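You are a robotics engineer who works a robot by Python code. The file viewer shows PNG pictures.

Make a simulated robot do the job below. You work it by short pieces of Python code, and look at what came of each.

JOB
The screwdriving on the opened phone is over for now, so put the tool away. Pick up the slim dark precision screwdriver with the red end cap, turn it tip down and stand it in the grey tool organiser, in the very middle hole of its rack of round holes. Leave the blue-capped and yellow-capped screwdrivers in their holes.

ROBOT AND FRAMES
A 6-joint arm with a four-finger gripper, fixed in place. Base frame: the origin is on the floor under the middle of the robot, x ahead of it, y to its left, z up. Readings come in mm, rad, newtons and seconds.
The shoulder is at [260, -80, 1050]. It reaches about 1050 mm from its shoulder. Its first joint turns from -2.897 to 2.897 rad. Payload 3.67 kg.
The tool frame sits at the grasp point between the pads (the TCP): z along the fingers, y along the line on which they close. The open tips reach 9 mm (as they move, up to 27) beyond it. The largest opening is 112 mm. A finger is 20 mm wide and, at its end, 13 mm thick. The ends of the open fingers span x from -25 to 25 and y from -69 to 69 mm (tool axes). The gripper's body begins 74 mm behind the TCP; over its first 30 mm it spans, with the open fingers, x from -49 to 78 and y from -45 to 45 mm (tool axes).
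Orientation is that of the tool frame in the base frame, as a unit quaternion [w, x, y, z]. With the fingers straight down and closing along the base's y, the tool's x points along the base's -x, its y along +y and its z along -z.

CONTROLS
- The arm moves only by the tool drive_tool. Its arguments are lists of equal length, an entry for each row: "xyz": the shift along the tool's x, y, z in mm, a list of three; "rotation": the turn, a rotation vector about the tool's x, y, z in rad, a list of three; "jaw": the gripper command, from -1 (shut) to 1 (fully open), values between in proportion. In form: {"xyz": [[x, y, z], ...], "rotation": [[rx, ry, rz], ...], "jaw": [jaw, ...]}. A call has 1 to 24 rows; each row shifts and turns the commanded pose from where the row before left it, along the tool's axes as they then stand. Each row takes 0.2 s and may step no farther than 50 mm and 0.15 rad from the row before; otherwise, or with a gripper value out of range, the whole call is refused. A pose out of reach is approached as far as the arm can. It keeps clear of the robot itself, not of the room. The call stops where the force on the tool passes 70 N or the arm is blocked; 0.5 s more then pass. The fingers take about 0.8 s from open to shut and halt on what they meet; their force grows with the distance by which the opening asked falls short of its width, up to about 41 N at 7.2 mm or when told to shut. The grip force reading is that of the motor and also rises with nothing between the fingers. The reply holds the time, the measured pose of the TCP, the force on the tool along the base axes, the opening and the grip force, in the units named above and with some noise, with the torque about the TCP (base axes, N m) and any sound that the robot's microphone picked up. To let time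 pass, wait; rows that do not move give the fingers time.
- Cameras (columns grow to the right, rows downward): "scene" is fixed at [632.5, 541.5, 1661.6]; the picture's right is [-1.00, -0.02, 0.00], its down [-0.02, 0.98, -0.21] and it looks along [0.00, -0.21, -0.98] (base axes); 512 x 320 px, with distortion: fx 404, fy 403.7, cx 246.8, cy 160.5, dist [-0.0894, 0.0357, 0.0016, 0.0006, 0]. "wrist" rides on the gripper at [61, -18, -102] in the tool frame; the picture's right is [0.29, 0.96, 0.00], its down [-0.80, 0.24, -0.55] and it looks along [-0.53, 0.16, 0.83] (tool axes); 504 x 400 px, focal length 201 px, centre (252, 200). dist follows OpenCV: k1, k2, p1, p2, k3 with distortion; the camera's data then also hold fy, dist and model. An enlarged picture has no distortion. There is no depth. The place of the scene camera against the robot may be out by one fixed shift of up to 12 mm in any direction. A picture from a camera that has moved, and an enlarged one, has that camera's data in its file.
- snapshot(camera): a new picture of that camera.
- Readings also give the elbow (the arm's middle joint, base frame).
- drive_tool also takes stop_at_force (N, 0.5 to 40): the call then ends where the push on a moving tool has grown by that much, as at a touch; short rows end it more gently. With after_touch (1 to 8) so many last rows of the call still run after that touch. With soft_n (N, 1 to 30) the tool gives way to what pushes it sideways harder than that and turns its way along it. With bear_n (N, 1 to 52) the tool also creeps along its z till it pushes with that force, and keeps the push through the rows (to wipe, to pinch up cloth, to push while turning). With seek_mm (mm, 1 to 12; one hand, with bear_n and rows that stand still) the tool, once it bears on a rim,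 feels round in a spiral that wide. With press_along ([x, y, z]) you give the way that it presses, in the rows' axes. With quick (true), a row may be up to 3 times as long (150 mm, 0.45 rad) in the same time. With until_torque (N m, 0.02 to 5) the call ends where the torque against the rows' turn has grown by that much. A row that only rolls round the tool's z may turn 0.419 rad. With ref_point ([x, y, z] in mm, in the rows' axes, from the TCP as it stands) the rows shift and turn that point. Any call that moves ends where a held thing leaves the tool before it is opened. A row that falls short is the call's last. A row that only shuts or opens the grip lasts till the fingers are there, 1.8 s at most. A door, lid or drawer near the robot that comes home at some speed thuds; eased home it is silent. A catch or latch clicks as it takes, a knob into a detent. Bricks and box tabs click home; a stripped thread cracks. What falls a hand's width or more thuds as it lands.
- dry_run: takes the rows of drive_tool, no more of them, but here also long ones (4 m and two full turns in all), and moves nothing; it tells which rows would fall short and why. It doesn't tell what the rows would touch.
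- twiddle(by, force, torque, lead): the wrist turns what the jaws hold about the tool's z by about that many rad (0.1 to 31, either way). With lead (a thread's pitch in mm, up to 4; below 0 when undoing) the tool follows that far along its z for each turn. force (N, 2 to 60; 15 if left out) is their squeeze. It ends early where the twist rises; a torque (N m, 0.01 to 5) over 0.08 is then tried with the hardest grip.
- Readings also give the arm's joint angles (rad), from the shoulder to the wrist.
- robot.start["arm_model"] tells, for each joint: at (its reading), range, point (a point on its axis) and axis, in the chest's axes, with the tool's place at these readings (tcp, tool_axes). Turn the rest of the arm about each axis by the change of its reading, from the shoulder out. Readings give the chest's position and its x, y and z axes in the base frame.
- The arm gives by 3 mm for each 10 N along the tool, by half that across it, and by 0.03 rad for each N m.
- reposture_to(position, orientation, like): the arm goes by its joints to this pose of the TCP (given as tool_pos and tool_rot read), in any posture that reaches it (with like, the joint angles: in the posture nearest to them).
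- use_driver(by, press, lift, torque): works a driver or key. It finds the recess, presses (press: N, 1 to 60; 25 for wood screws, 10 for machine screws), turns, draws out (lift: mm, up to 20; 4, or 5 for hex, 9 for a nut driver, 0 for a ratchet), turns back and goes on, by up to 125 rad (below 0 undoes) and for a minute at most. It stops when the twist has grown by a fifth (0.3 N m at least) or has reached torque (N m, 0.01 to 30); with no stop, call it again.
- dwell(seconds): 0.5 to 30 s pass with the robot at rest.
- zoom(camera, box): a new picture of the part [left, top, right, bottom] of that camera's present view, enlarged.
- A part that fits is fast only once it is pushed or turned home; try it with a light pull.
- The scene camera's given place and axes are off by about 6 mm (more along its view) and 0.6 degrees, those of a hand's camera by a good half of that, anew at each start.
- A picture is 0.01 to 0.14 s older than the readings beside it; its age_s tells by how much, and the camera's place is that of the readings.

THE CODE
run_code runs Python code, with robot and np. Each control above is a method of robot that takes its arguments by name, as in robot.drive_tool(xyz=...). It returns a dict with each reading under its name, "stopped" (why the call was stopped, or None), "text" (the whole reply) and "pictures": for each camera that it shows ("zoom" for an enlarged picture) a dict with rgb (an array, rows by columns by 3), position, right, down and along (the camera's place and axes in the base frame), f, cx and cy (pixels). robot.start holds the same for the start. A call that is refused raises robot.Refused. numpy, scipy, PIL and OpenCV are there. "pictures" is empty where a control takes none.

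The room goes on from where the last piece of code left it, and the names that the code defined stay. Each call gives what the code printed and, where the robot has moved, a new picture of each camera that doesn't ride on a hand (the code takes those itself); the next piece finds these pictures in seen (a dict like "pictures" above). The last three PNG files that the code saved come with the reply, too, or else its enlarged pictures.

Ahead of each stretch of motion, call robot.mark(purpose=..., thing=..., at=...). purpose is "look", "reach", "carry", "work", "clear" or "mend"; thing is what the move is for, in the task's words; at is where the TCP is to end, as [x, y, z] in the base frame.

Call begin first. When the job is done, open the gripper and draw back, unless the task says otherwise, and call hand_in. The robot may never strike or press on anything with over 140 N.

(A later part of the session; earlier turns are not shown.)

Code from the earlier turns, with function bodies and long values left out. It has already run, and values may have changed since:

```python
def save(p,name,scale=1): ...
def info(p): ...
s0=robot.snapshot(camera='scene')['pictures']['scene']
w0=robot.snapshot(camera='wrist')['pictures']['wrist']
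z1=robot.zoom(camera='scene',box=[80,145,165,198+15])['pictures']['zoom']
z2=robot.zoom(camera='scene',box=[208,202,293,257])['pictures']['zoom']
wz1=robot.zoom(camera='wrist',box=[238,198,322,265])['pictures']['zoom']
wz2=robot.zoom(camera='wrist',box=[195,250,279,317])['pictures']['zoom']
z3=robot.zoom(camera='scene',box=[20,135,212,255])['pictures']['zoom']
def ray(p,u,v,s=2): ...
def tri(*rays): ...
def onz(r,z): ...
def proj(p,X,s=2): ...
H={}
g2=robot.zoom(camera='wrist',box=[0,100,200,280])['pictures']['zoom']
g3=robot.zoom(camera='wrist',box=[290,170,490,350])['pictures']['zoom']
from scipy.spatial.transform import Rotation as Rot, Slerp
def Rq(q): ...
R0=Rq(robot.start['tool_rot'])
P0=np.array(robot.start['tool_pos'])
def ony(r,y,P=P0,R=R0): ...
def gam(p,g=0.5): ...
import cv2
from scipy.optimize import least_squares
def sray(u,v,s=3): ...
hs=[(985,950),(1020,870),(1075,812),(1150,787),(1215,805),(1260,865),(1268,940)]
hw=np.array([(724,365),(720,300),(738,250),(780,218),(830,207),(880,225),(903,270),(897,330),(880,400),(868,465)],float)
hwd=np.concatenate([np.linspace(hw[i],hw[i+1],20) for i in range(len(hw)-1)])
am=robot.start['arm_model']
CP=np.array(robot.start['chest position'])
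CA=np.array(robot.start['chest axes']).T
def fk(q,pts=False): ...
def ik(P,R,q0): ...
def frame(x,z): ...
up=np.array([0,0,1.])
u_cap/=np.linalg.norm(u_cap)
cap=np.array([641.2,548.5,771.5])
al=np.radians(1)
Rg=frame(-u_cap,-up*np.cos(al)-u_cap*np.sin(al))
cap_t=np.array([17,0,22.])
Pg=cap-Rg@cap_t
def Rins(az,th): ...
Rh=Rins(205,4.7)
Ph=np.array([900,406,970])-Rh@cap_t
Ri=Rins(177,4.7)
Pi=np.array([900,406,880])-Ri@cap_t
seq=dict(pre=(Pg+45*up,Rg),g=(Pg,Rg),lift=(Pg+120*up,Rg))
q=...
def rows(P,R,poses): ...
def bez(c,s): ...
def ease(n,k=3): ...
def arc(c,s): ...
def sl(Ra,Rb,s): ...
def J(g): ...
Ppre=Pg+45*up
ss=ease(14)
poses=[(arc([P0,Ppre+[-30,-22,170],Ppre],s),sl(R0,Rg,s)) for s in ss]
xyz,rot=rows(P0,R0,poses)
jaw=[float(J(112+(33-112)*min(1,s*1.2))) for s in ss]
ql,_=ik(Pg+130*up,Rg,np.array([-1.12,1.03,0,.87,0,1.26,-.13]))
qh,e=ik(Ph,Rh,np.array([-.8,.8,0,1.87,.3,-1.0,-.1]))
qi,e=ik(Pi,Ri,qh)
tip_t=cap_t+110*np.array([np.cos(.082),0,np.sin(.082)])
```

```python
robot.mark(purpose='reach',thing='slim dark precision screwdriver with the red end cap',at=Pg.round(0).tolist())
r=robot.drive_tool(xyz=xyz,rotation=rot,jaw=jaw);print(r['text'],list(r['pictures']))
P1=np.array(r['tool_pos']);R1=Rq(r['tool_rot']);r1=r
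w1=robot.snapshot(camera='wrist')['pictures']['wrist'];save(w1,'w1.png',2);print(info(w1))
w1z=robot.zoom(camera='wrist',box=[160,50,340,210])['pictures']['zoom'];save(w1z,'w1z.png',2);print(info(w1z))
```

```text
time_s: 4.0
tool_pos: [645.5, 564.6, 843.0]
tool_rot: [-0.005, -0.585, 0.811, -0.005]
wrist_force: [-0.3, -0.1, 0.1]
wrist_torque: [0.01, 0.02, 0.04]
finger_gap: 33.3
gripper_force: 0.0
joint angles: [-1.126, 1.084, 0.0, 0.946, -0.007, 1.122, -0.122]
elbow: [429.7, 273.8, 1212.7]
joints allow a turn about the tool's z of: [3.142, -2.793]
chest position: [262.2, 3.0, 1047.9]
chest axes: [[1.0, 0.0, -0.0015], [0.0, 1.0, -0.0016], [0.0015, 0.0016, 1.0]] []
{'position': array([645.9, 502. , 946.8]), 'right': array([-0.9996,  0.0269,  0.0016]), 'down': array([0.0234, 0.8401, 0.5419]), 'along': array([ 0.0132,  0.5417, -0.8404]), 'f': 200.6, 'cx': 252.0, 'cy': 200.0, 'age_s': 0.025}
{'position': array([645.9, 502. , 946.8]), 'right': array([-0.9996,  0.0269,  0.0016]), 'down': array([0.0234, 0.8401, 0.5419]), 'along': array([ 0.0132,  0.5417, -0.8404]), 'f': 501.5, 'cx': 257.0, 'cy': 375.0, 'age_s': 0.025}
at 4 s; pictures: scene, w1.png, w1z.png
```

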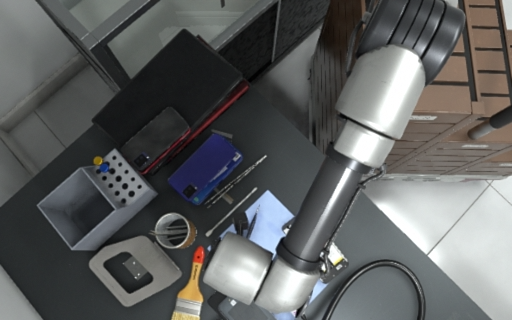

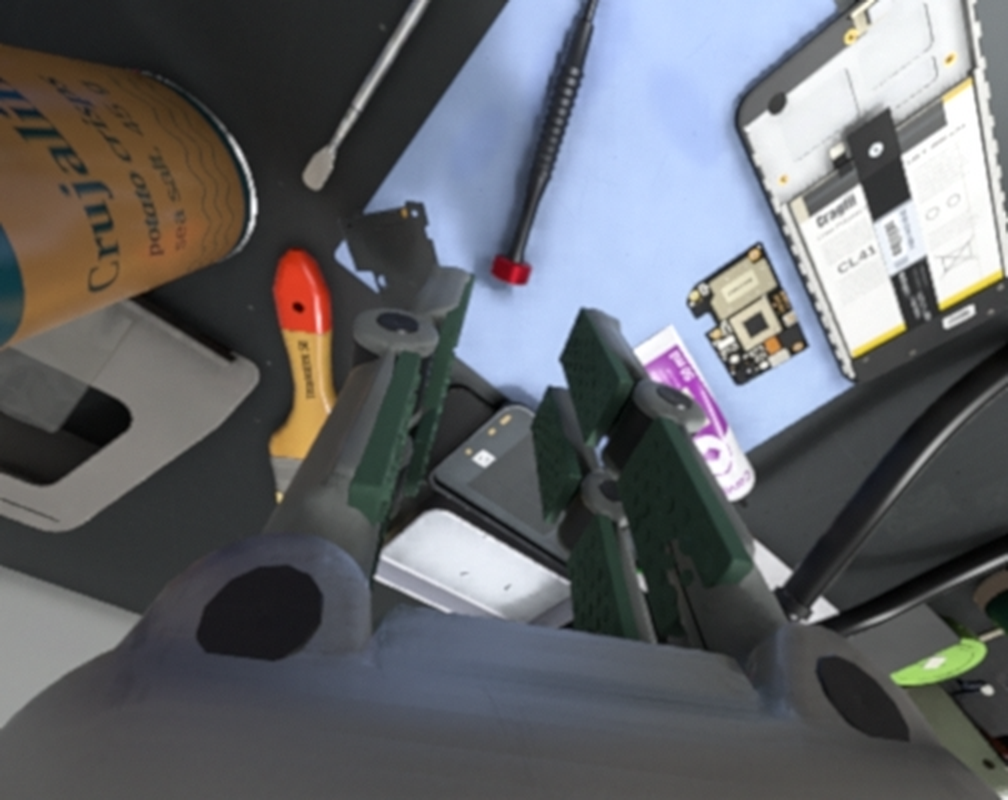

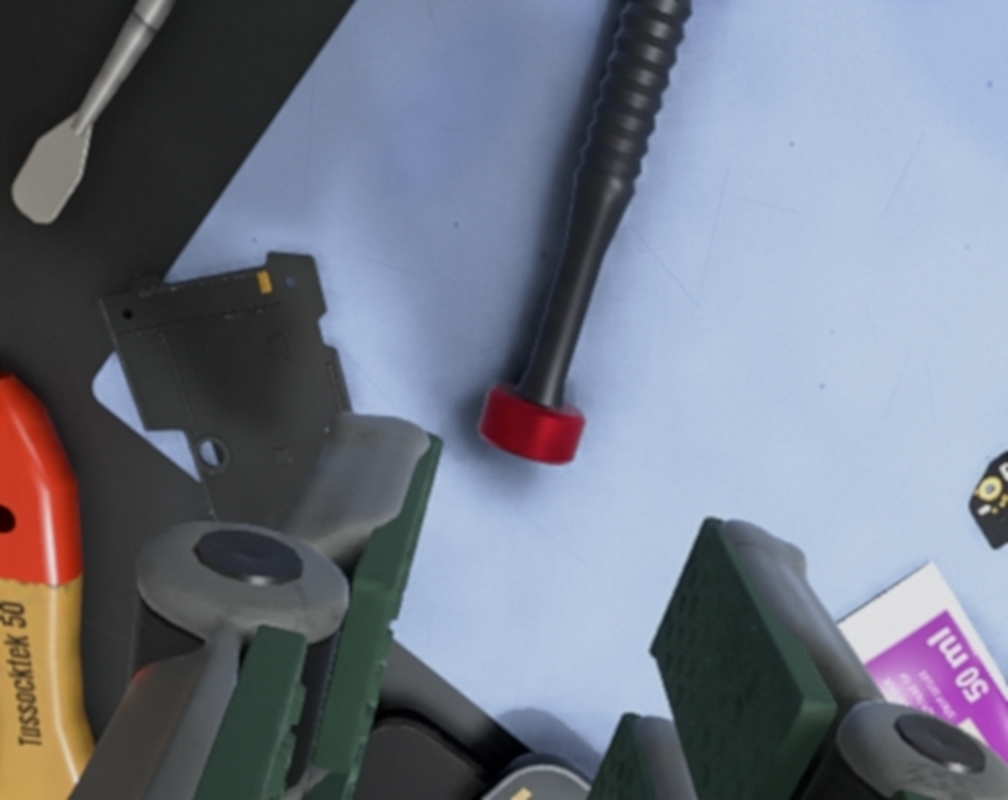

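```python
w1p=robot.zoom(camera='wrist',box=[325,35,455,150])['pictures']['zoom'];save(w1p,'w1p.png',2)
w1c=robot.zoom(camera='wrist',box=[215,115,310,205])['pictures']['zoom'];save(w1c,'w1c.png',2)
for uv in [(441,438)]:print(uv,ony(ray(w1z,*uv),-16.65,P1,R1))
for uv in [(706,517),(650,652),(623,714)]:print(uv,ony(ray(w1z,*uv),16.65,P1,R1))
print('gold',tri(ray(w1z,264,282),ray(wz1,495,622)))
print('cap',tri(ray(w1z,532,425),ray(wz1,663,535)))
print('speck',tri(ray(w1z,967,247),ray(wz1,667,228)))
print(R1.T@(w1['position']-P1),R0.T@(w0['position']-P0))
print(R1.T@np.c_[w1['right'],w1['down'],w1['along']],R0.T@np.c_[w0['right'],w0['down'],w0['along']])
```

```text
(441, 438) [-12.1 -16.6 138.4]
(706, 517) [23.5 16.6 20.9]
(650, 652) [ 3.4 16.6 20.3]
(623, 714) [-7.3 16.6 20.6]
gold (array([688.2, 525.6, 763.5]), [0.36, 0.36])
cap (array([643.8, 549. , 769.8]), [0.07, 0.07])
speck (array([569.4, 522.7, 755.7]), [2.17, 2.17])
[  60.71922448  -20.36428706 -102.91662447] [  60.10448     -19.4        -102.17999552]
[[ 2.89870039e-01 -7.96924552e-01 -5.29874445e-01]
 [ 9.57027487e-01  2.41619734e-01  1.60278384e-01]
 [ 2.83739535e-04 -5.53626537e-01  8.32723965e-01]] [[ 2.89999420e-01 -7.96794005e-01 -5.30066342e-01]
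 [ 9.57100000e-01  2.41700000e-01  1.60200000e-01]
 [ 5.79999420e-04 -5.53794694e-01  8.32641534e-01]]
at 4 s; pictures: w1p.png, w1c.png
```

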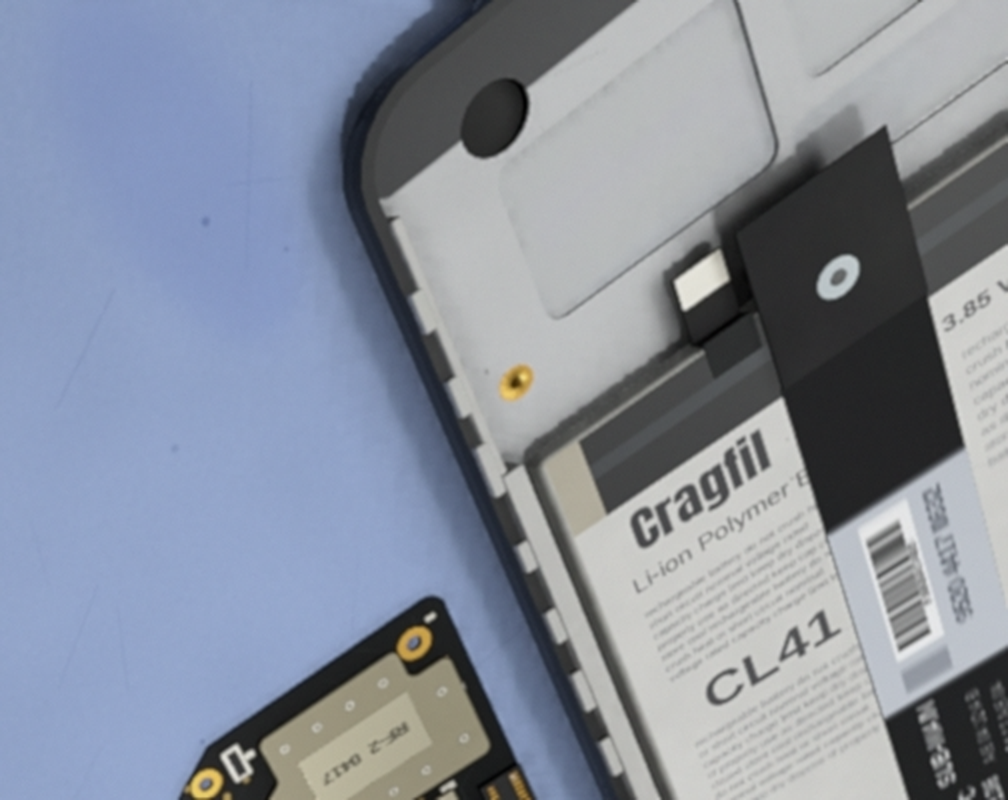

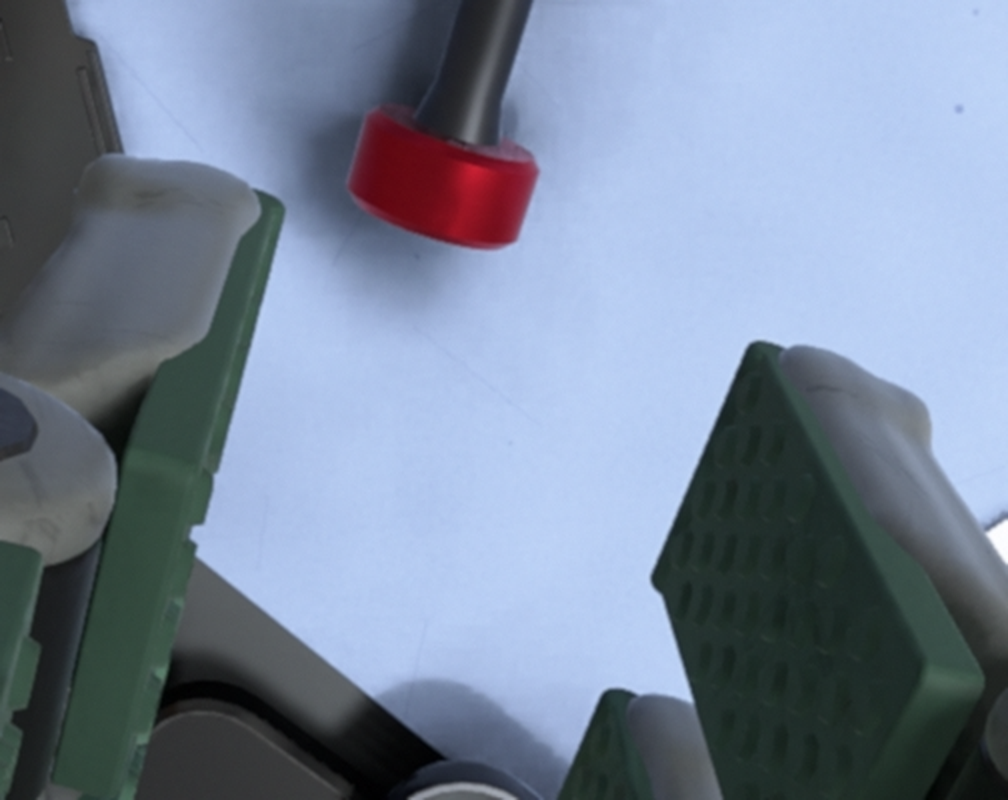

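```python
views={'s':None,'w0':(P0,R0),'w1':(P1,R1)}
obs={
'gold':[('s',z2,193,452),('w0',wz1,495,622),('w1',w1z,264,282)],
'phole':[('s',z2,946,293),('w0',wz1,598,127),('w1',w1p,495,118)],
'screw':[('s',z2,1003,426),('w0',wz1,731,115),('w1',w1p,516,382)],
'pcb':[('s',z2,994,584),('w0',wz1,856,147),('w1',w1p,414,643)],
'sp1':[('s',z2,647,370),('w1',w1z,792,144)],
'sp2':[('s',z2,365,416),('w1',w1z,456,225)],
'sp3':[('s',z2,697,570),('w1',w1z,822,386)],
'sp4':[('s',z2,802,335),('w1',w1z,989,84)],
'sp5':[('s',z2,808,455),('w1',w1z,967,247)],
'sp6':[('s',z2,189,419),('w1',w1z,255,240)],
'cap':[('s',z2,422,580),('w0',wz1,663,535),('w1',w1c,444,177)],
'plhole':[('s',z2,115,603),('w0',wz1,581,683),('w1',w1z,212,455)],
'tip':[('s',z2,615,29),('w0',wz1,274,301)],
'tspeck':[('s',z2,210,146),('w0',wz1,265,559)],
'obase':[('s',z1,853,457),('w0',wz2,446,297)],
'otop':[('s',z1,771,403),('w0',wz2,419,586)],
'f5':[('s',z1,676,390),('w0',wz2,386,633)],
'm5':[('s',z1,601,456),('w0',wz2,433,673)],
'flash':[('s',z1,754,118),('w0',wz2,130,492)],
}
# finger corners: view, pic, u, v, x, y, group for z
fing=[('w0',g2,704,110,25,-56,0),('w0',g2,700,275,5,-56,0),('w0',g2,695,343,-5,-56,0),('w0',g2,692,468,-25,-56,0),
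('w0',g3,363,55,25,56,0),('w0',g3,286,172,5,56,0),('w0',g3,251,230,-5,56,0),('w0',g3,188,318,-25,56,0),
('w1',w1c,284,205,25,-16.65,1),('w1',w1c,750,341,25,16.65,1),('w1',w1c,651,578,5,16.65,1),('w1',w1c,603,690,-5,16.65,1)]
def cray(x,vn,p,u,v):
    o,d=ray(p,u,v)
    if vn=='s': return o+x[0:3],Rot.from_rotvec(x[3:6]/1000).apply(d)
    P,R=views[vn];k=list(views).index(vn)-1
    e=x[16+6*k:22+6*k]
    return o+R@x[6:9]+e[:3],Rot.from_rotvec((R@x[9:12]+e[3:])/1000).apply(d)
def solve(extra=None):
    names=list(obs);nv=len(views)-1;n0=16+6*nv
    X0=np.concatenate([tri(*[ray(p,u,v) for _,p,u,v in obs[n]])[0] if not n.startswith('sp') else onz(ray(*obs[n][0][1:]),761) for n in names])
    def f(x):
        X=dict(zip(names,x[n0:].reshape(-1,3)));res=[x[0:3]/9,x[3:6]/8,x[6:9]/2.5,x[9:12]/5,x[14:16]/.7]
        for k in range(nv):res+=[x[16+6*k:19+6*k]/.6,x[19+6*k:22+6*k]/1.5]
        for n in names:
            for vn,p,u,v in obs[n]:
                o,d=cray(x,vn,p,u,v);w=X[n]-o
                res.append(np.cross(d,w/np.linalg.norm(w))*p['f']*2/(2 if n!='cap' else 4))
        for vn,p,u,v,fx,fy,g in fing:
            o,d=cray(x,vn,p,u,v);P,R=views[vn];w=P+R@np.array([fx,fy+np.sign(fy)*x[14+g],x[12+g]])-o
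            res.append(np.cross(d,w)/.6)
        sp=np.array([X[n][2] for n in names if n.startswith('sp')]);res.append((sp-sp.mean())/.2)
        res.append([(X['cap'][2]-8.7-sp.mean())/.5,(X['obase'][2]-X['tspeck'][2])/.7]);res.append((X['obase']-X['otop'])[:2]/.7)
        if extra:res+=extra(X)
        return np.concatenate(res)
    x0=np.zeros(n0);x0[13]=21
    s=least_squares(f,np.r_[x0,X0],loss='soft_l1')
    sd=np.sqrt(np.diag(np.linalg.pinv(s.jac.T@s.jac)))
    print('cost',s.cost,'scene',s.x[:6].round(1),'wrist',s.x[6:12].round(1),'tipz',s.x[12:16].round(1),sd[12:16].round(1))
    X=dict(zip(names,s.x[n0:].reshape(-1,3)))
    for n,e in zip(names,sd[n0:].reshape(-1,3)):print(n,X[n].round(1),e.round(1))
    return s.x,X
xs,X=solve()
print('cap in tool',R1.T@(X['cap']-P1),'tip',R1.T@(X['tip']-P1))
a=onz(cray(xs,'w1',w1c,353,165),X['cap'][2]);b=onz(cray(xs,'w1',w1c,529,212),X['cap'][2]);print('cap dia',np.linalg.norm(a-b))
```

```text
cost 5.880708210127434 scene [-2.3  4.3 11.3 -5.3 -3.6 -1.7] wrist [ 0.2  0.4  0.6 -3.1  4.8  3.2] tipz [ 0.8 19.2  0.   0.2] [2.8 3.2 0.5 0.4]
gold [686.7 525.2 761.6] [0.7 0.9 3.1]
phole [542.1 492.7 762.3] [0.6 0.8 2.8]
screw [531.4 517.8 762.5] [0.6 0.7 2.8]
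pcb [533.  547.4 760.2] [0.6 0.7 2.8]
sp1 [599.6 508.1 759.3] [0.6 0.8 2.9]
sp2 [653.9 517.9 759.3] [0.6 0.8 2.9]
sp3 [589.8 545.7 759.3] [0.6 0.8 2.9]
sp4 [569.8 501.  759.3] [0.6 0.8 2.9]
sp5 [568.5 523.8 759.3] [0.6 0.8 2.9]
sp6 [687.7 519.  759.3] [0.7 0.9 2.9]
cap [642.1 548.5 768.1] [0.6 0.9 2.9]
plhole [700.9 553.7 761.6] [0.7 0.9 3.1]
tip [606.5 442.7 761.4] [0.7 0.8 2.9]
tspeck [685.3 466.4 758.5] [0.8 0.9 3.1]
obase [838.6 421.9 758.7] [1.4 1.2 3.2]
otop [838.8 421.6 840. ] [1.5 1.2 3.2]
f5 [860.7 418.6 840.1] [1.6 1.2 3.3]
m5 [876.5 433.9 839.3] [1.7 1.2 3.3]
flash [853.  350.6 819.4] [1.7 1.2 3.3]
cap in tool [15.28319443 -1.6851501  75.13123882] tip [126.80094068  -1.25157583  83.36018963]
cap dia 17.96886195617291
at 4 s; pictures: none, as the robot has not moved
```

```python
d=np.array([-1.7,-1.7,60.3])
robot.mark(purpose='reach',thing='slim dark precision screwdriver with the red end cap',at=(P1+R1@d).round(0).tolist())
fr=np.array([.2,.2,.2,.2,.1,.06,.04]);fl=np.array([.35,.35,.2,.1,0,0,0])
r=robot.drive_tool(xyz=[[d[0]*b,d[1]*b,d[2]*a] for a,b in zip(fr,fl)],rotation=[[0,0,0]]*7,jaw=[J(33)]*7,stop_at_force=4);print(r['text'])
P2=np.array(r['tool_pos']);R2=Rq(r['tool_rot'])
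w2=robot.snapshot(camera='wrist')['pictures']['wrist'];save(w2,'w2.png',2);print(info(w2))
w2z=robot.zoom(camera='wrist',box=[160,50,340,210])['pictures']['zoom'];save(w2z,'w2z.png',2)
w2p=robot.zoom(camera='wrist',box=[350,10,504,160])['pictures']['zoom'];save(w2p,'w2p.png',2)
```

```text
time_s: 7.0
tool_pos: [646.6, 563.0, 781.0]
tool_rot: [-0.005, -0.585, 0.811, -0.005]
wrist_force: [0.6, 0.2, 2.7]
wrist_torque: [0.03, -0.11, 0.02]
finger_gap: 33.3
gripper_force: 0.2
joint angles: [-1.124, 1.166, 0.0, 0.951, -0.007, 1.035, -0.122]
elbow: [436.7, 287.6, 1181.4]
joints allow a turn about the tool's z of: [3.142, -2.793]
chest position: [262.2, 2.9, 1047.9]
chest axes: [[1.0, 0.0, -0.0014], [0.0, 1.0, -0.0015], [0.0014, 0.0015, 1.0]]
{'position': array([646.5, 499.7, 882.9]), 'right': array([-9.996e-01,  2.810e-02,  4.000e-04]), 'down': array([0.0238, 0.8395, 0.5429]), 'along': array([ 0.015 ,  0.5427, -0.8398]), 'f': 200.6, 'cx': 252.0, 'cy': 200.0, 'age_s': 0.018}
at 7 s; pictures: scene, w2.png, w2z.png, w2p.png
```

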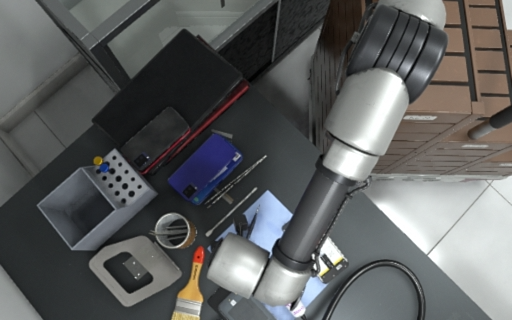

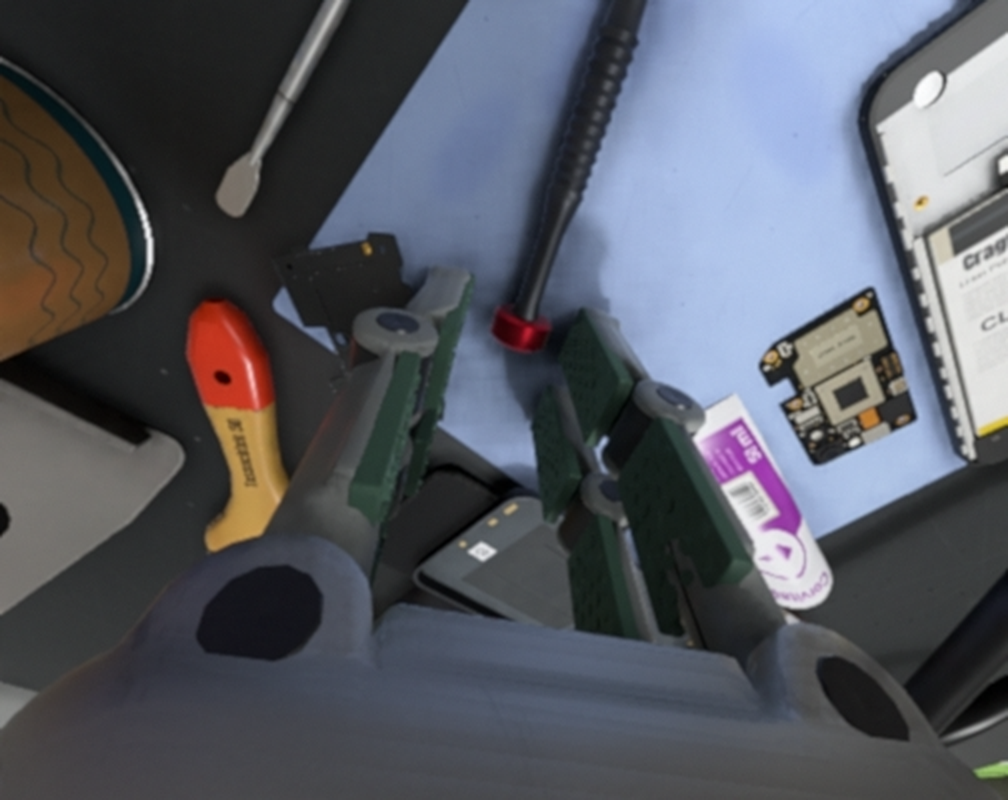

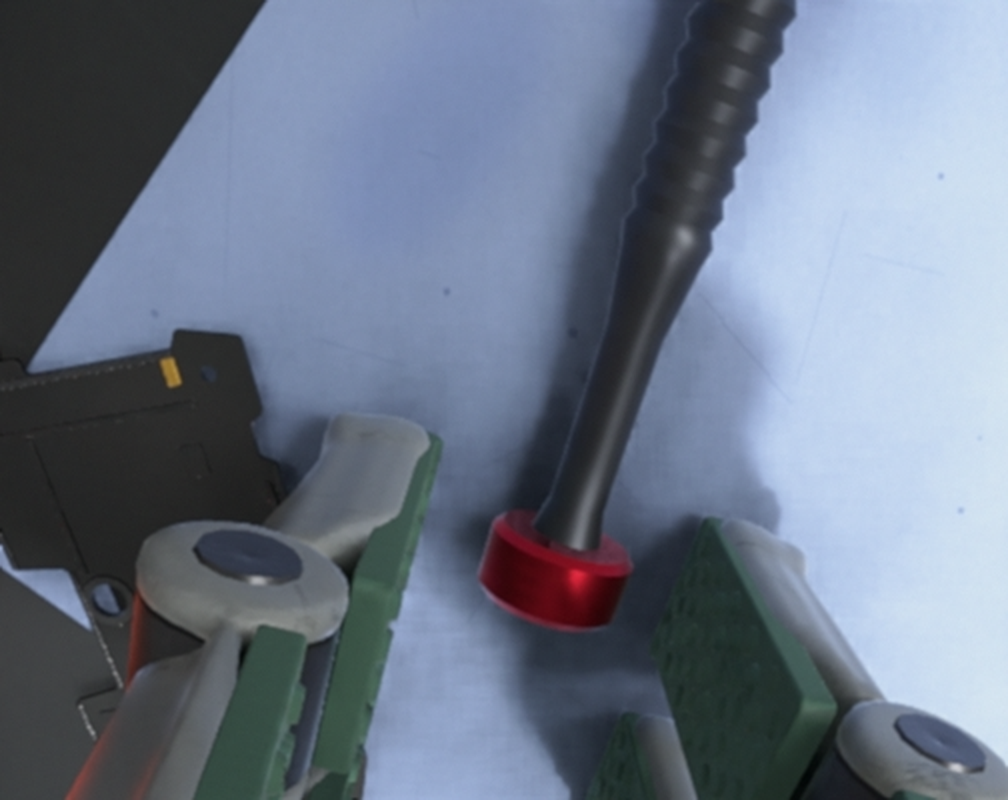

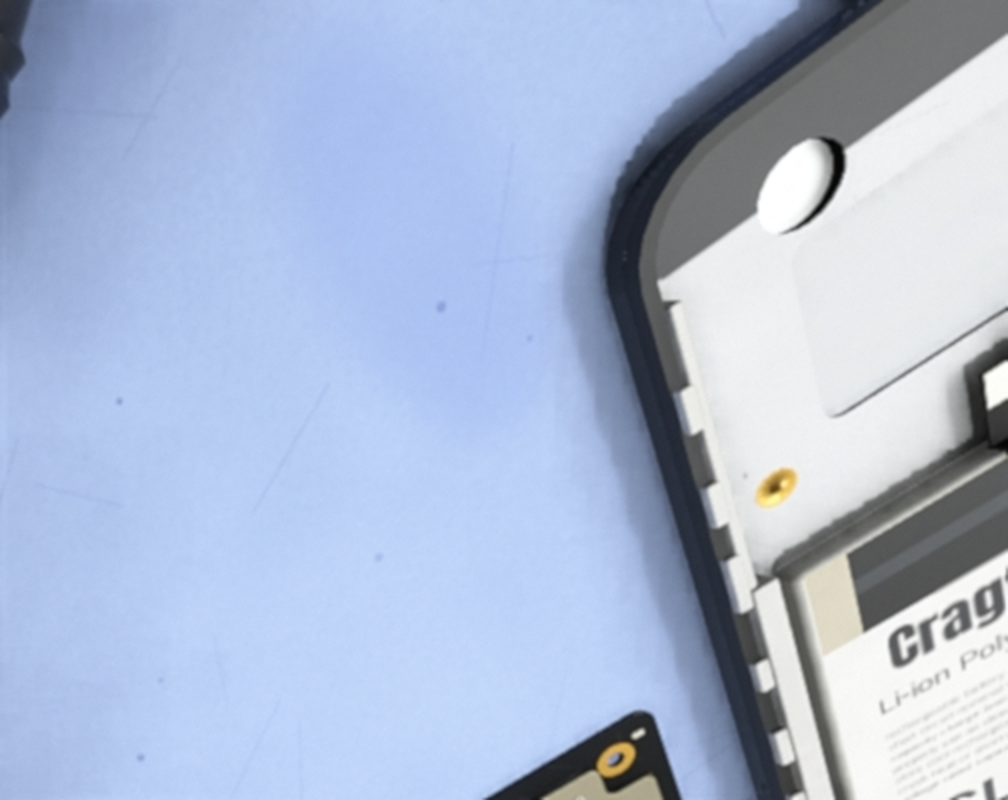

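```python
CAMT=np.array([60.5,-19.9,-102.5])
views['w2']=(w2['position']-R2@CAMT,R2)
for n,o in dict(gold=(w2z,171,372),plhole=(w2z,108,600),sp1=(w2z,941,176),sp2=(w2z,446,291),sp3=(w2z,961,510),sp4=(w2p,441,306),sp5=(w2p,379,557),sp6=(w2z,154,314),cap=(w2z,556,570),phole=(w2p,801,185),screw=(w2p,776,487),pcb=(w2p,616,759)).items(): obs[n].append(('w2',)+o)
xs,X=solve()
print(views['w2'][0],P2)
print('cap in tool',R2.T@(X['cap']-views['w2'][0]),'tip',R2.T@(X['tip']-views['w2'][0]))
for i in range(5):
    s=robot.snapshot(camera='wrist');print(s.get('tool_pos'),s.get('wrist_force'),s['pictures']['wrist']['position'])
```

```text
cost 8.076069305566111 scene [-2.1  4.5 11.3 -5.8 -3.3 -2. ] wrist [-0.   0.5  0.5 -2.   6.6  3.8] tipz [ 0.9 20.4  0.   0.3] [2.8 3.2 0.5 0.4]
gold [686.8 524.9 760. ] [0.6 0.8 3. ]
phole [542.  492.4 761.2] [0.6 0.7 2.8]
screw [531.2 517.5 761.3] [0.5 0.7 2.8]
pcb [532.8 547.2 759. ] [0.5 0.7 2.8]
sp1 [599.6 507.8 758.3] [0.5 0.7 2.8]
sp2 [654.  517.5 758.3] [0.5 0.8 2.8]
sp3 [589.7 545.4 758.3] [0.5 0.7 2.8]
sp4 [569.7 500.7 758.3] [0.6 0.7 2.8]
sp5 [568.4 523.5 758.3] [0.6 0.7 2.8]
sp6 [687.8 518.8 758.3] [0.6 0.8 2.8]
cap [642.1 548.3 767. ] [0.5 0.8 2.9]
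plhole [701.1 553.4 760.1] [0.7 0.9 3. ]
tip [606.4 442.3 760.2] [0.7 0.8 2.9]
tspeck [685.4 466.1 757. ] [0.7 0.9 3.1]
obase [838.9 421.4 757.1] [1.3 1.1 3.1]
otop [839.2 421.1 838.5] [1.3 1.1 3.1]
f5 [861.1 418.1 838.5] [1.5 1.2 3.2]
m5 [877.  433.4 837.7] [1.5 1.2 3.2]
flash [853.4 350.  817.9] [1.6 1.2 3.2]
[646.47234989 561.95132941 779.52069248] [646.6 563.  781. ]
cap in tool [14.20414933 -0.1320488  12.72521694] tip [125.84326269   0.30423367  21.09732286]
None None [646.5 499.7 882.9]
None None [646.5 499.7 882.9]
None None [646.5 499.7 882.9]
None None [646.5 499.7 882.9]
None None [646.5 499.7 882.9]
at 7 s; pictures: none, as the robot has not moved
```

```python
robot.mark(purpose='reach',thing='slim dark precision screwdriver with the red end cap',at=[647,563,783])
r=robot.drive_tool(xyz=[[0,0,-2.0],[-1,0,0],[0,0,0],[0,0,0],[0,0,0],[0,0,0]],rotation=[[0,0,0]]*6,jaw=[J(33),J(26),J(20),J(15),J(10),J(10)]);print(r['text'])
P3=np.array(r['tool_pos']);R3=Rq(r['tool_rot']);q3=np.array(r['joint angles'])
w3=robot.snapshot(camera='wrist')['pictures']['wrist'];save(w3,'w3.png',2);print(info(w3))
w3z=robot.zoom(camera='wrist',box=[160,50,340,210])['pictures']['zoom'];save(w3z,'w3z.png',2)
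```

```text
time_s: 9.0
tool_pos: [647.3, 563.2, 781.9]
tool_rot: [-0.009, -0.585, 0.811, -0.006]
wrist_force: [0.9, -0.8, 0.2]
mean force: [0.05, -0.07, -0.12]
wrist_torque: [0.02, 0.01, 0.04]
finger_gap: 18.1
gripper_force: 36.9
joint angles: [-1.122, 1.171, 0.0, 0.934, -0.003, 1.054, -0.126]
elbow: [435.6, 285.9, 1177.5]
joints allow a turn about the tool's z of: [3.142, -2.793]
chest position: [262.2, 3.0, 1047.9]
chest axes: [[1.0, 0.0, -0.0015], [0.0, 1.0, -0.0016], [0.0015, 0.0016, 1.0]]
{'position': array([647.8, 502. , 885.7]), 'right': array([-0.9996,  0.028 ,  0.0053]), 'down': array([0.0265, 0.8419, 0.539 ]), 'along': array([ 0.0106,  0.539 , -0.8423]), 'f': 200.6, 'cx': 252.0, 'cy': 200.0, 'age_s': 0.02}
at 9 s; pictures: scene, w3.png, w3z.png
```

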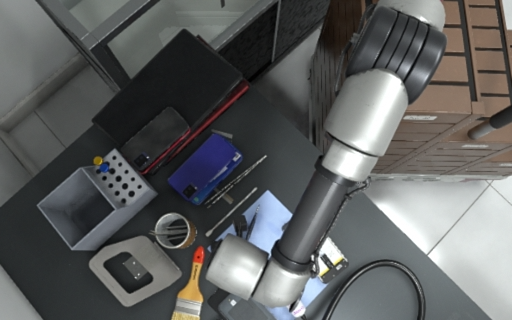

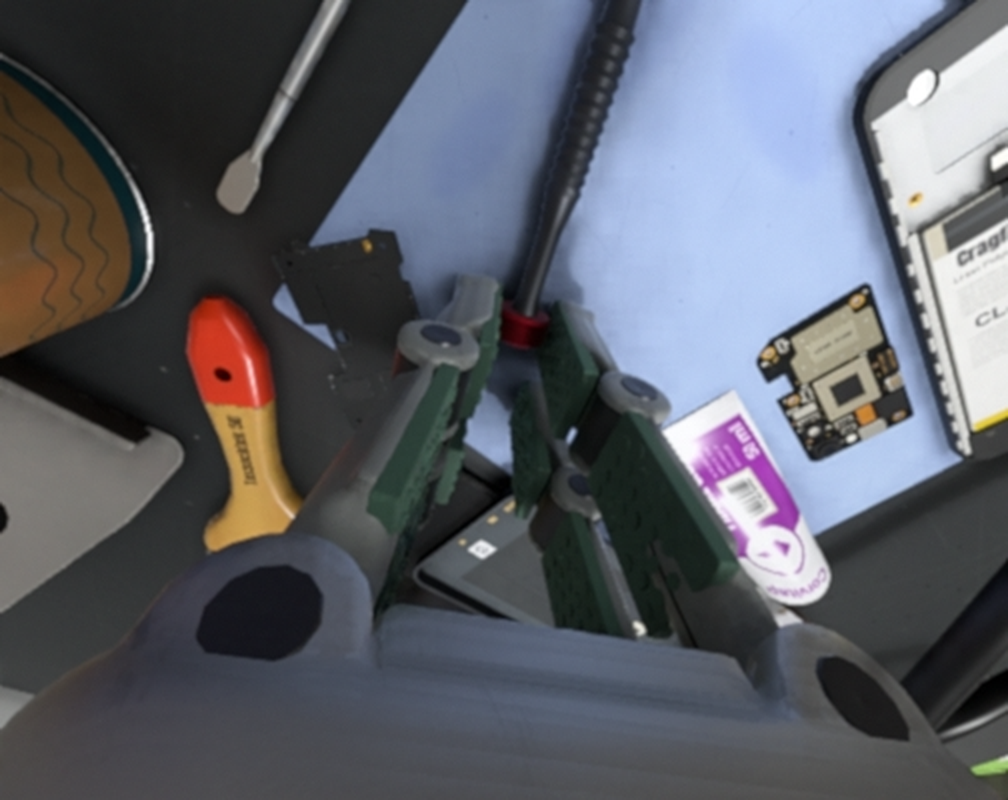

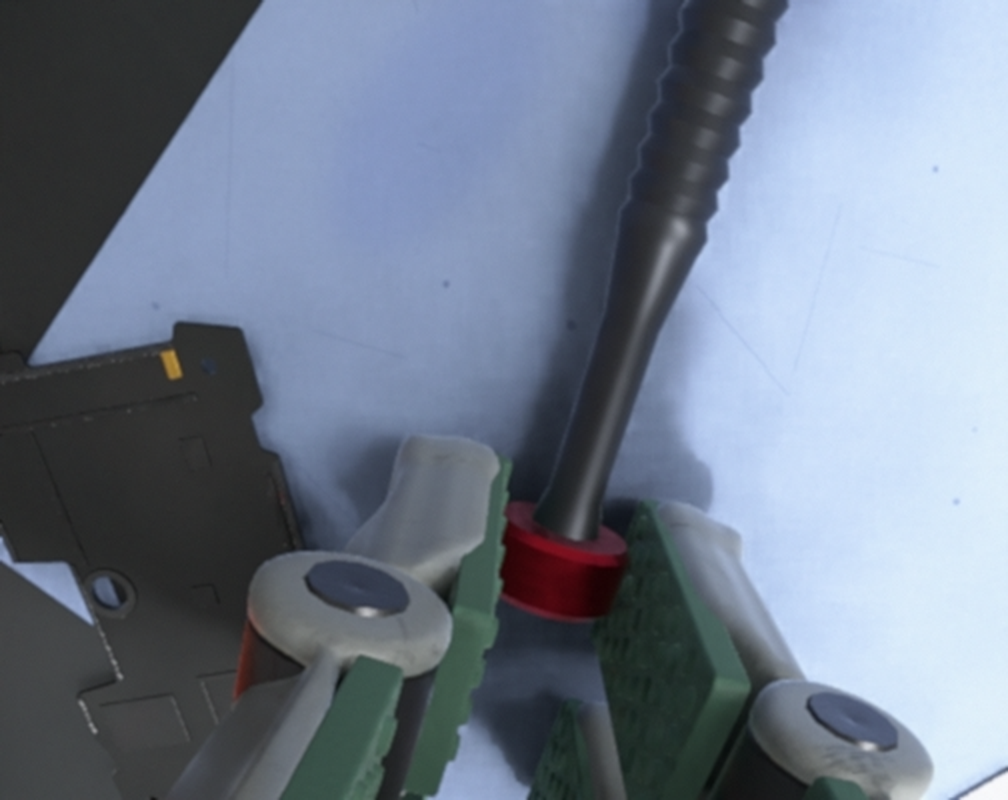

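```python
zr=838.3
for n,(u,v) in dict(m1=(366,181),m2=(420,246),m3=(479,316),m4=(539,385),m5=(601,456),f1=(438,120),f3=(553,251),f5=(676,390),b1=(287,248),b3=(403,381),b5=(525,522)).items():
    H[n]=onz(cray(xs,'s',z1,u,v),zr)
print(H['m3'],H['m2'])
can=tri(cray(xs,'s',z3,818,500),cray(xs,'w0',wz2,850,622))[0];print('can',can)
P3c=w3['position']-R3@CAMT
cap_t=R3.T@(X['cap']-P3c);tip_t=R3.T@(X['tip']-P3c);print(cap_t,tip_t,P3c)
ax_t=(tip_t-cap_t)/np.linalg.norm(tip_t-cap_t);th=np.degrees(np.arcsin(ax_t[2]));print('theta',th)
Rh=Rins(205,th);Ph=H['m3']+22*up-Rh@tip_t
qh,e=ik(Ph,Rh,qh);print(Ph,qh.round(2))
for (P,az,t) in [((700,470,985),242,55),((720,450,1000),238,50),((730,440,1010),235,45),((700,450,1000),240,58)]:
    Ra=Rins(az,t);qa,e=ik(np.array(P,float),Ra,np.array([-1,.7,0,1.4,0,.6,0]));print('---',P,qa.round(2),e)
    for s in np.linspace(0,1,9):
        p,r_=fk(qa+(qh-qa)*s);tp=p+r_@tip_t;print(round(s,2),p.round(0),tp.round(0),round(np.linalg.norm((tp-can)[:2])))
```

```text
[907.1 401.9 838.3] [922.  386.  838.3]
can [781.2 509.2 865.2]
[15.85387543  0.02031428 15.28301856] [127.42558644   0.43303475  24.51107888] [647.22341462 563.59863119 781.93205608]
theta 4.728121290396937
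[894.66332833 395.62288377 989.31235443] [-0.84  0.82 -0.    1.7   0.51 -0.92 -0.29]
--- (700, 470, 985) [-0.97  0.55 -0.    1.68  0.21  0.31 -0.3 ] 1.8442335458205791e-06
0.0 [700. 470. 985.] [657. 390. 892.] 172
0.12 [728. 479. 980.] [686. 412. 877.] 137
0.25 [756. 482. 977.] [716. 428. 866.] 104
0.38 [784. 480. 976.] [748. 439. 858.] 78
0.5 [811. 473. 977.] [782. 444. 854.] 65
0.62 [836. 461. 979.] [815. 443. 852.] 75
0.75 [859. 443. 981.] [848. 435. 852.] 100
0.88 [879. 421. 985.] [879. 421. 855.] 131
1.0 [895. 396. 989.] [907. 402. 860.] 165
--- (720, 450, 1000) [-0.93  0.51  0.    1.74  0.26  0.2  -0.31] 2.8482180676532103e-06
0.0 [ 720.  450. 1000.] [676. 381. 899.] 166
0.12 [746. 458. 995.] [704. 400. 887.] 134
0.25 [772. 461. 992.] [734. 415. 877.] 106
0.38 [797. 460. 989.] [764. 425. 869.] 86
0.5 [821. 455. 988.] [795. 431. 863.] 80
0.62 [843. 446. 987.] [825. 431. 860.] 90
0.75 [863. 433. 988.] [854. 426. 858.] 111
0.88 [881. 416. 988.] [882. 416. 858.] 137
1.0 [895. 396. 989.] [907. 402. 860.] 165
--- (730, 440, 1010) [-0.91  0.47 -0.    1.95 -0.54 -0.07  0.5 ] 1.5969577162804284e-05
0.0 [ 730.  440. 1010.] [688. 381. 903.] 159
0.12 [ 744.  454. 1007.] [704. 406. 893.] 129
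0.25 [ 763.  464. 1005.] [725. 428. 886.] 99
0.38 [ 784.  468. 1005.] [750. 444. 882.] 72
0.5 [ 807.  466. 1004.] [780. 454. 878.] 55
0.62 [ 831.  458. 1003.] [813. 455. 874.] 63
0.75 [ 855.  443. 1000.] [846. 447. 871.] 90
0.88 [876. 422. 996.] [879. 429. 866.] 126
1.0 [895. 396. 989.] [907. 402. 860.] 165
--- (700, 450, 1000) [-0.96  0.51 -0.    1.7   0.12  0.38 -0.19] 1.0066124768611576e-06
0.0 [ 700.  450. 1000.] [652. 368. 912.] 191
0.12 [726. 464. 993.] [679. 395. 893.] 153
0.25 [753. 473. 988.] [709. 417. 879.] 117
0.38 [780. 475. 985.] [741. 433. 869.] 86
0.5 [808. 471. 984.] [776. 442. 862.] 68
0.62 [834. 461. 984.] [810. 443. 858.] 72
0.75 [858. 444. 985.] [845. 437. 856.] 96
0.88 [878. 422. 987.] [877. 423. 857.] 129
1.0 [895. 396. 989.] [907. 402. 860.] 165
at 9 s; pictures: none, as the robot has not moved
```

```python
Pa=np.array([715,445,1000.]);Ra=Rins(239,54)
ss=ease(16,4)
poses=[(arc([P3c,P3c+[0,0,190],Pa+[-35,50,-5],Pa],s),sl(R3,Ra,max(0,(s-.2)/.8)**1.3)) for s in ss]
xyz,rot=rows(P3c,R3,poses);jaw=[J(10)]*16
print(np.linalg.norm(xyz,axis=1).round(0),np.linalg.norm(rot,axis=1).round(3))
print([ (p+r_@tip_t).round(0).tolist() for p,r_ in poses])
t=robot.dry_run(xyz=xyz,rotation=rot,jaw=jaw)['text'];print(t)
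if 'every row is in reach' in t:
    robot.mark(purpose='carry',thing='slim dark precision screwdriver with the red end cap',at=Ph.round(0).tolist())
    r=robot.drive_tool(xyz=xyz,rotation=rot,jaw=jaw);print(r['text'])
    P4=np.array(r['tool_pos']);R4=Rq(r['tool_rot']);q4=np.array(r['joint angles'])
    w4=robot.snapshot(camera='wrist')['pictures']['wrist'];save(w4,'w4.png',2);print(info(w4))
    w4z=robot.zoom(camera='wrist',box=[160,50,340,210])['pictures']['zoom'];save(w4z,'w4z.png',2)
```

```text
[ 4. 10. 16. 22. 23. 23. 23. 23. 23. 23. 23. 23. 22. 16. 10.  4.] [0.    0.    0.    0.    0.023 0.048 0.057 0.064 0.069 0.074 0.078 0.082
 0.078 0.059 0.038 0.016]
[[606.0, 442.0, 764.0], [606.0, 442.0, 774.0], [607.0, 442.0, 790.0], [607.0, 440.0, 812.0], [608.0, 439.0, 832.0], [608.0, 437.0, 849.0], [610.0, 434.0, 865.0], [612.0, 430.0, 880.0], [616.0, 424.0, 892.0], [622.0, 416.0, 903.0], [630.0, 406.0, 909.0], [640.0, 395.0, 912.0], [652.0, 384.0, 911.0], [660.0, 376.0, 908.0], [666.0, 371.0, 906.0], [669.0, 369.0, 905.0]]
every row is in reach
time_s: 12.5
tool_pos: [713.4, 442.9, 998.9]
tool_rot: [0.269, -0.468, 0.828, 0.151]
wrist_force: [-0.7, 0.0, -0.1]
wrist_torque: [0.01, -0.04, 0.01]
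finger_gap: 18.1
gripper_force: 37.1
joint angles: [-0.935, 0.499, 0.0, 1.735, 0.195, 0.284, -0.264]
elbow: [399.7, 113.8, 1403.7]
joints allow a turn about the tool's z of: [3.316, -2.793]
chest position: [261.2, 1.2, 1049.4]
chest axes: [[1.0, 0.0, -0.0015], [0.0, 1.0, -0.0008], [0.0015, 0.0008, 1.0]]
{'position': array([ 676.3,  339.5, 1045.9]), 'right': array([-0.9406,  0.2944, -0.1691]), 'down': array([-0.0407,  0.397 ,  0.9169]), 'along': array([ 0.337 ,  0.8694, -0.3615]), 'f': 200.6, 'cx': 252.0, 'cy': 200.0, 'age_s': 0.035}
at 13 s; pictures: scene, w4.png, w4z.png
```

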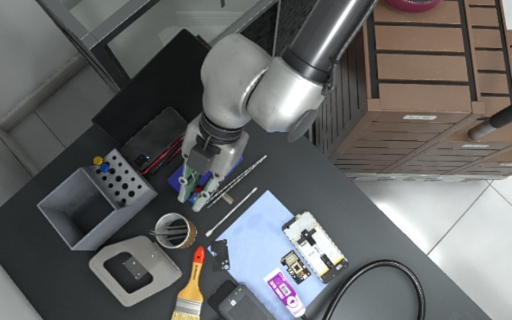

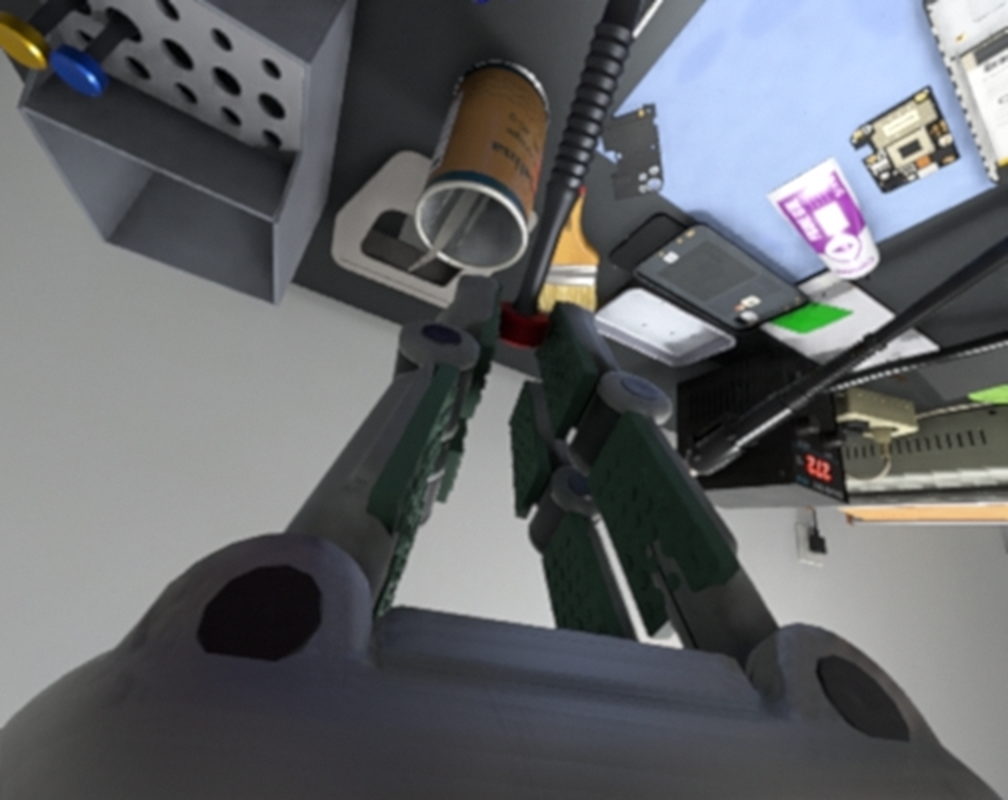

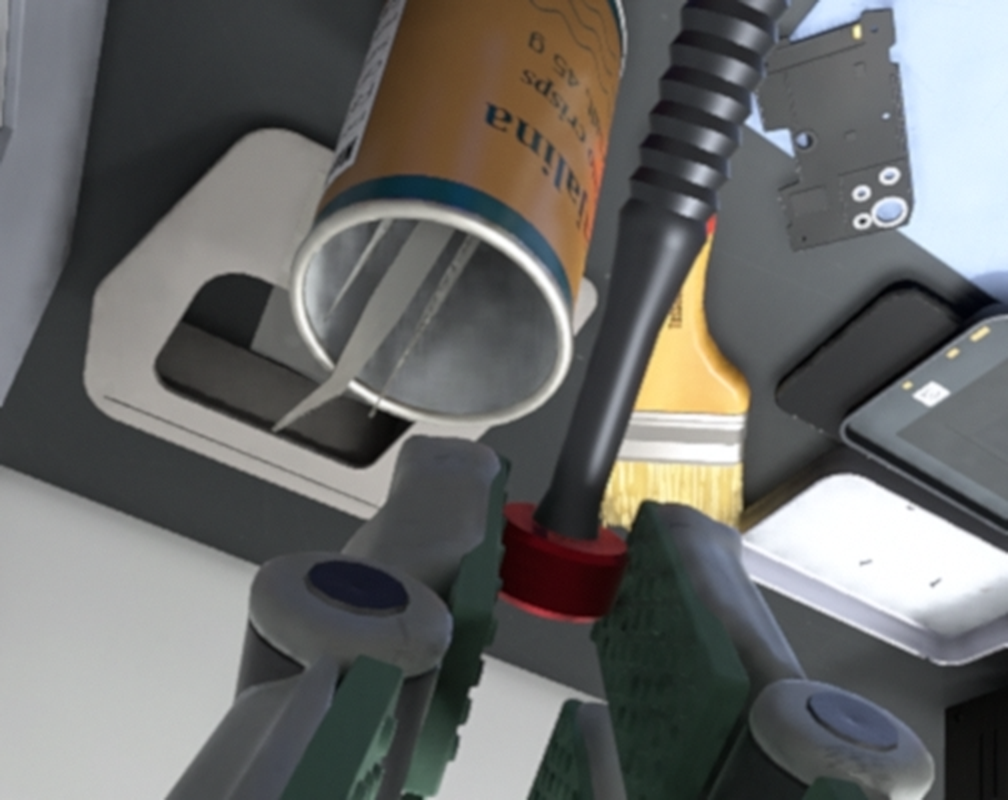

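```python
w4r=robot.zoom(camera='wrist',box=[0,0,170,135])['pictures']['zoom'];save(gam(w4r,.7),'w4r.png',2)
w4p=robot.zoom(camera='wrist',box=[400,0,504,100])['pictures']['zoom'];save(w4p,'w4p.png',2)
z6=robot.zoom(camera='scene',box=[150,110,280,220])['pictures']['zoom'];save(z6,'z6.png',2)
```

```text
at 13 s; pictures: w4r.png, w4p.png, z6.png
```

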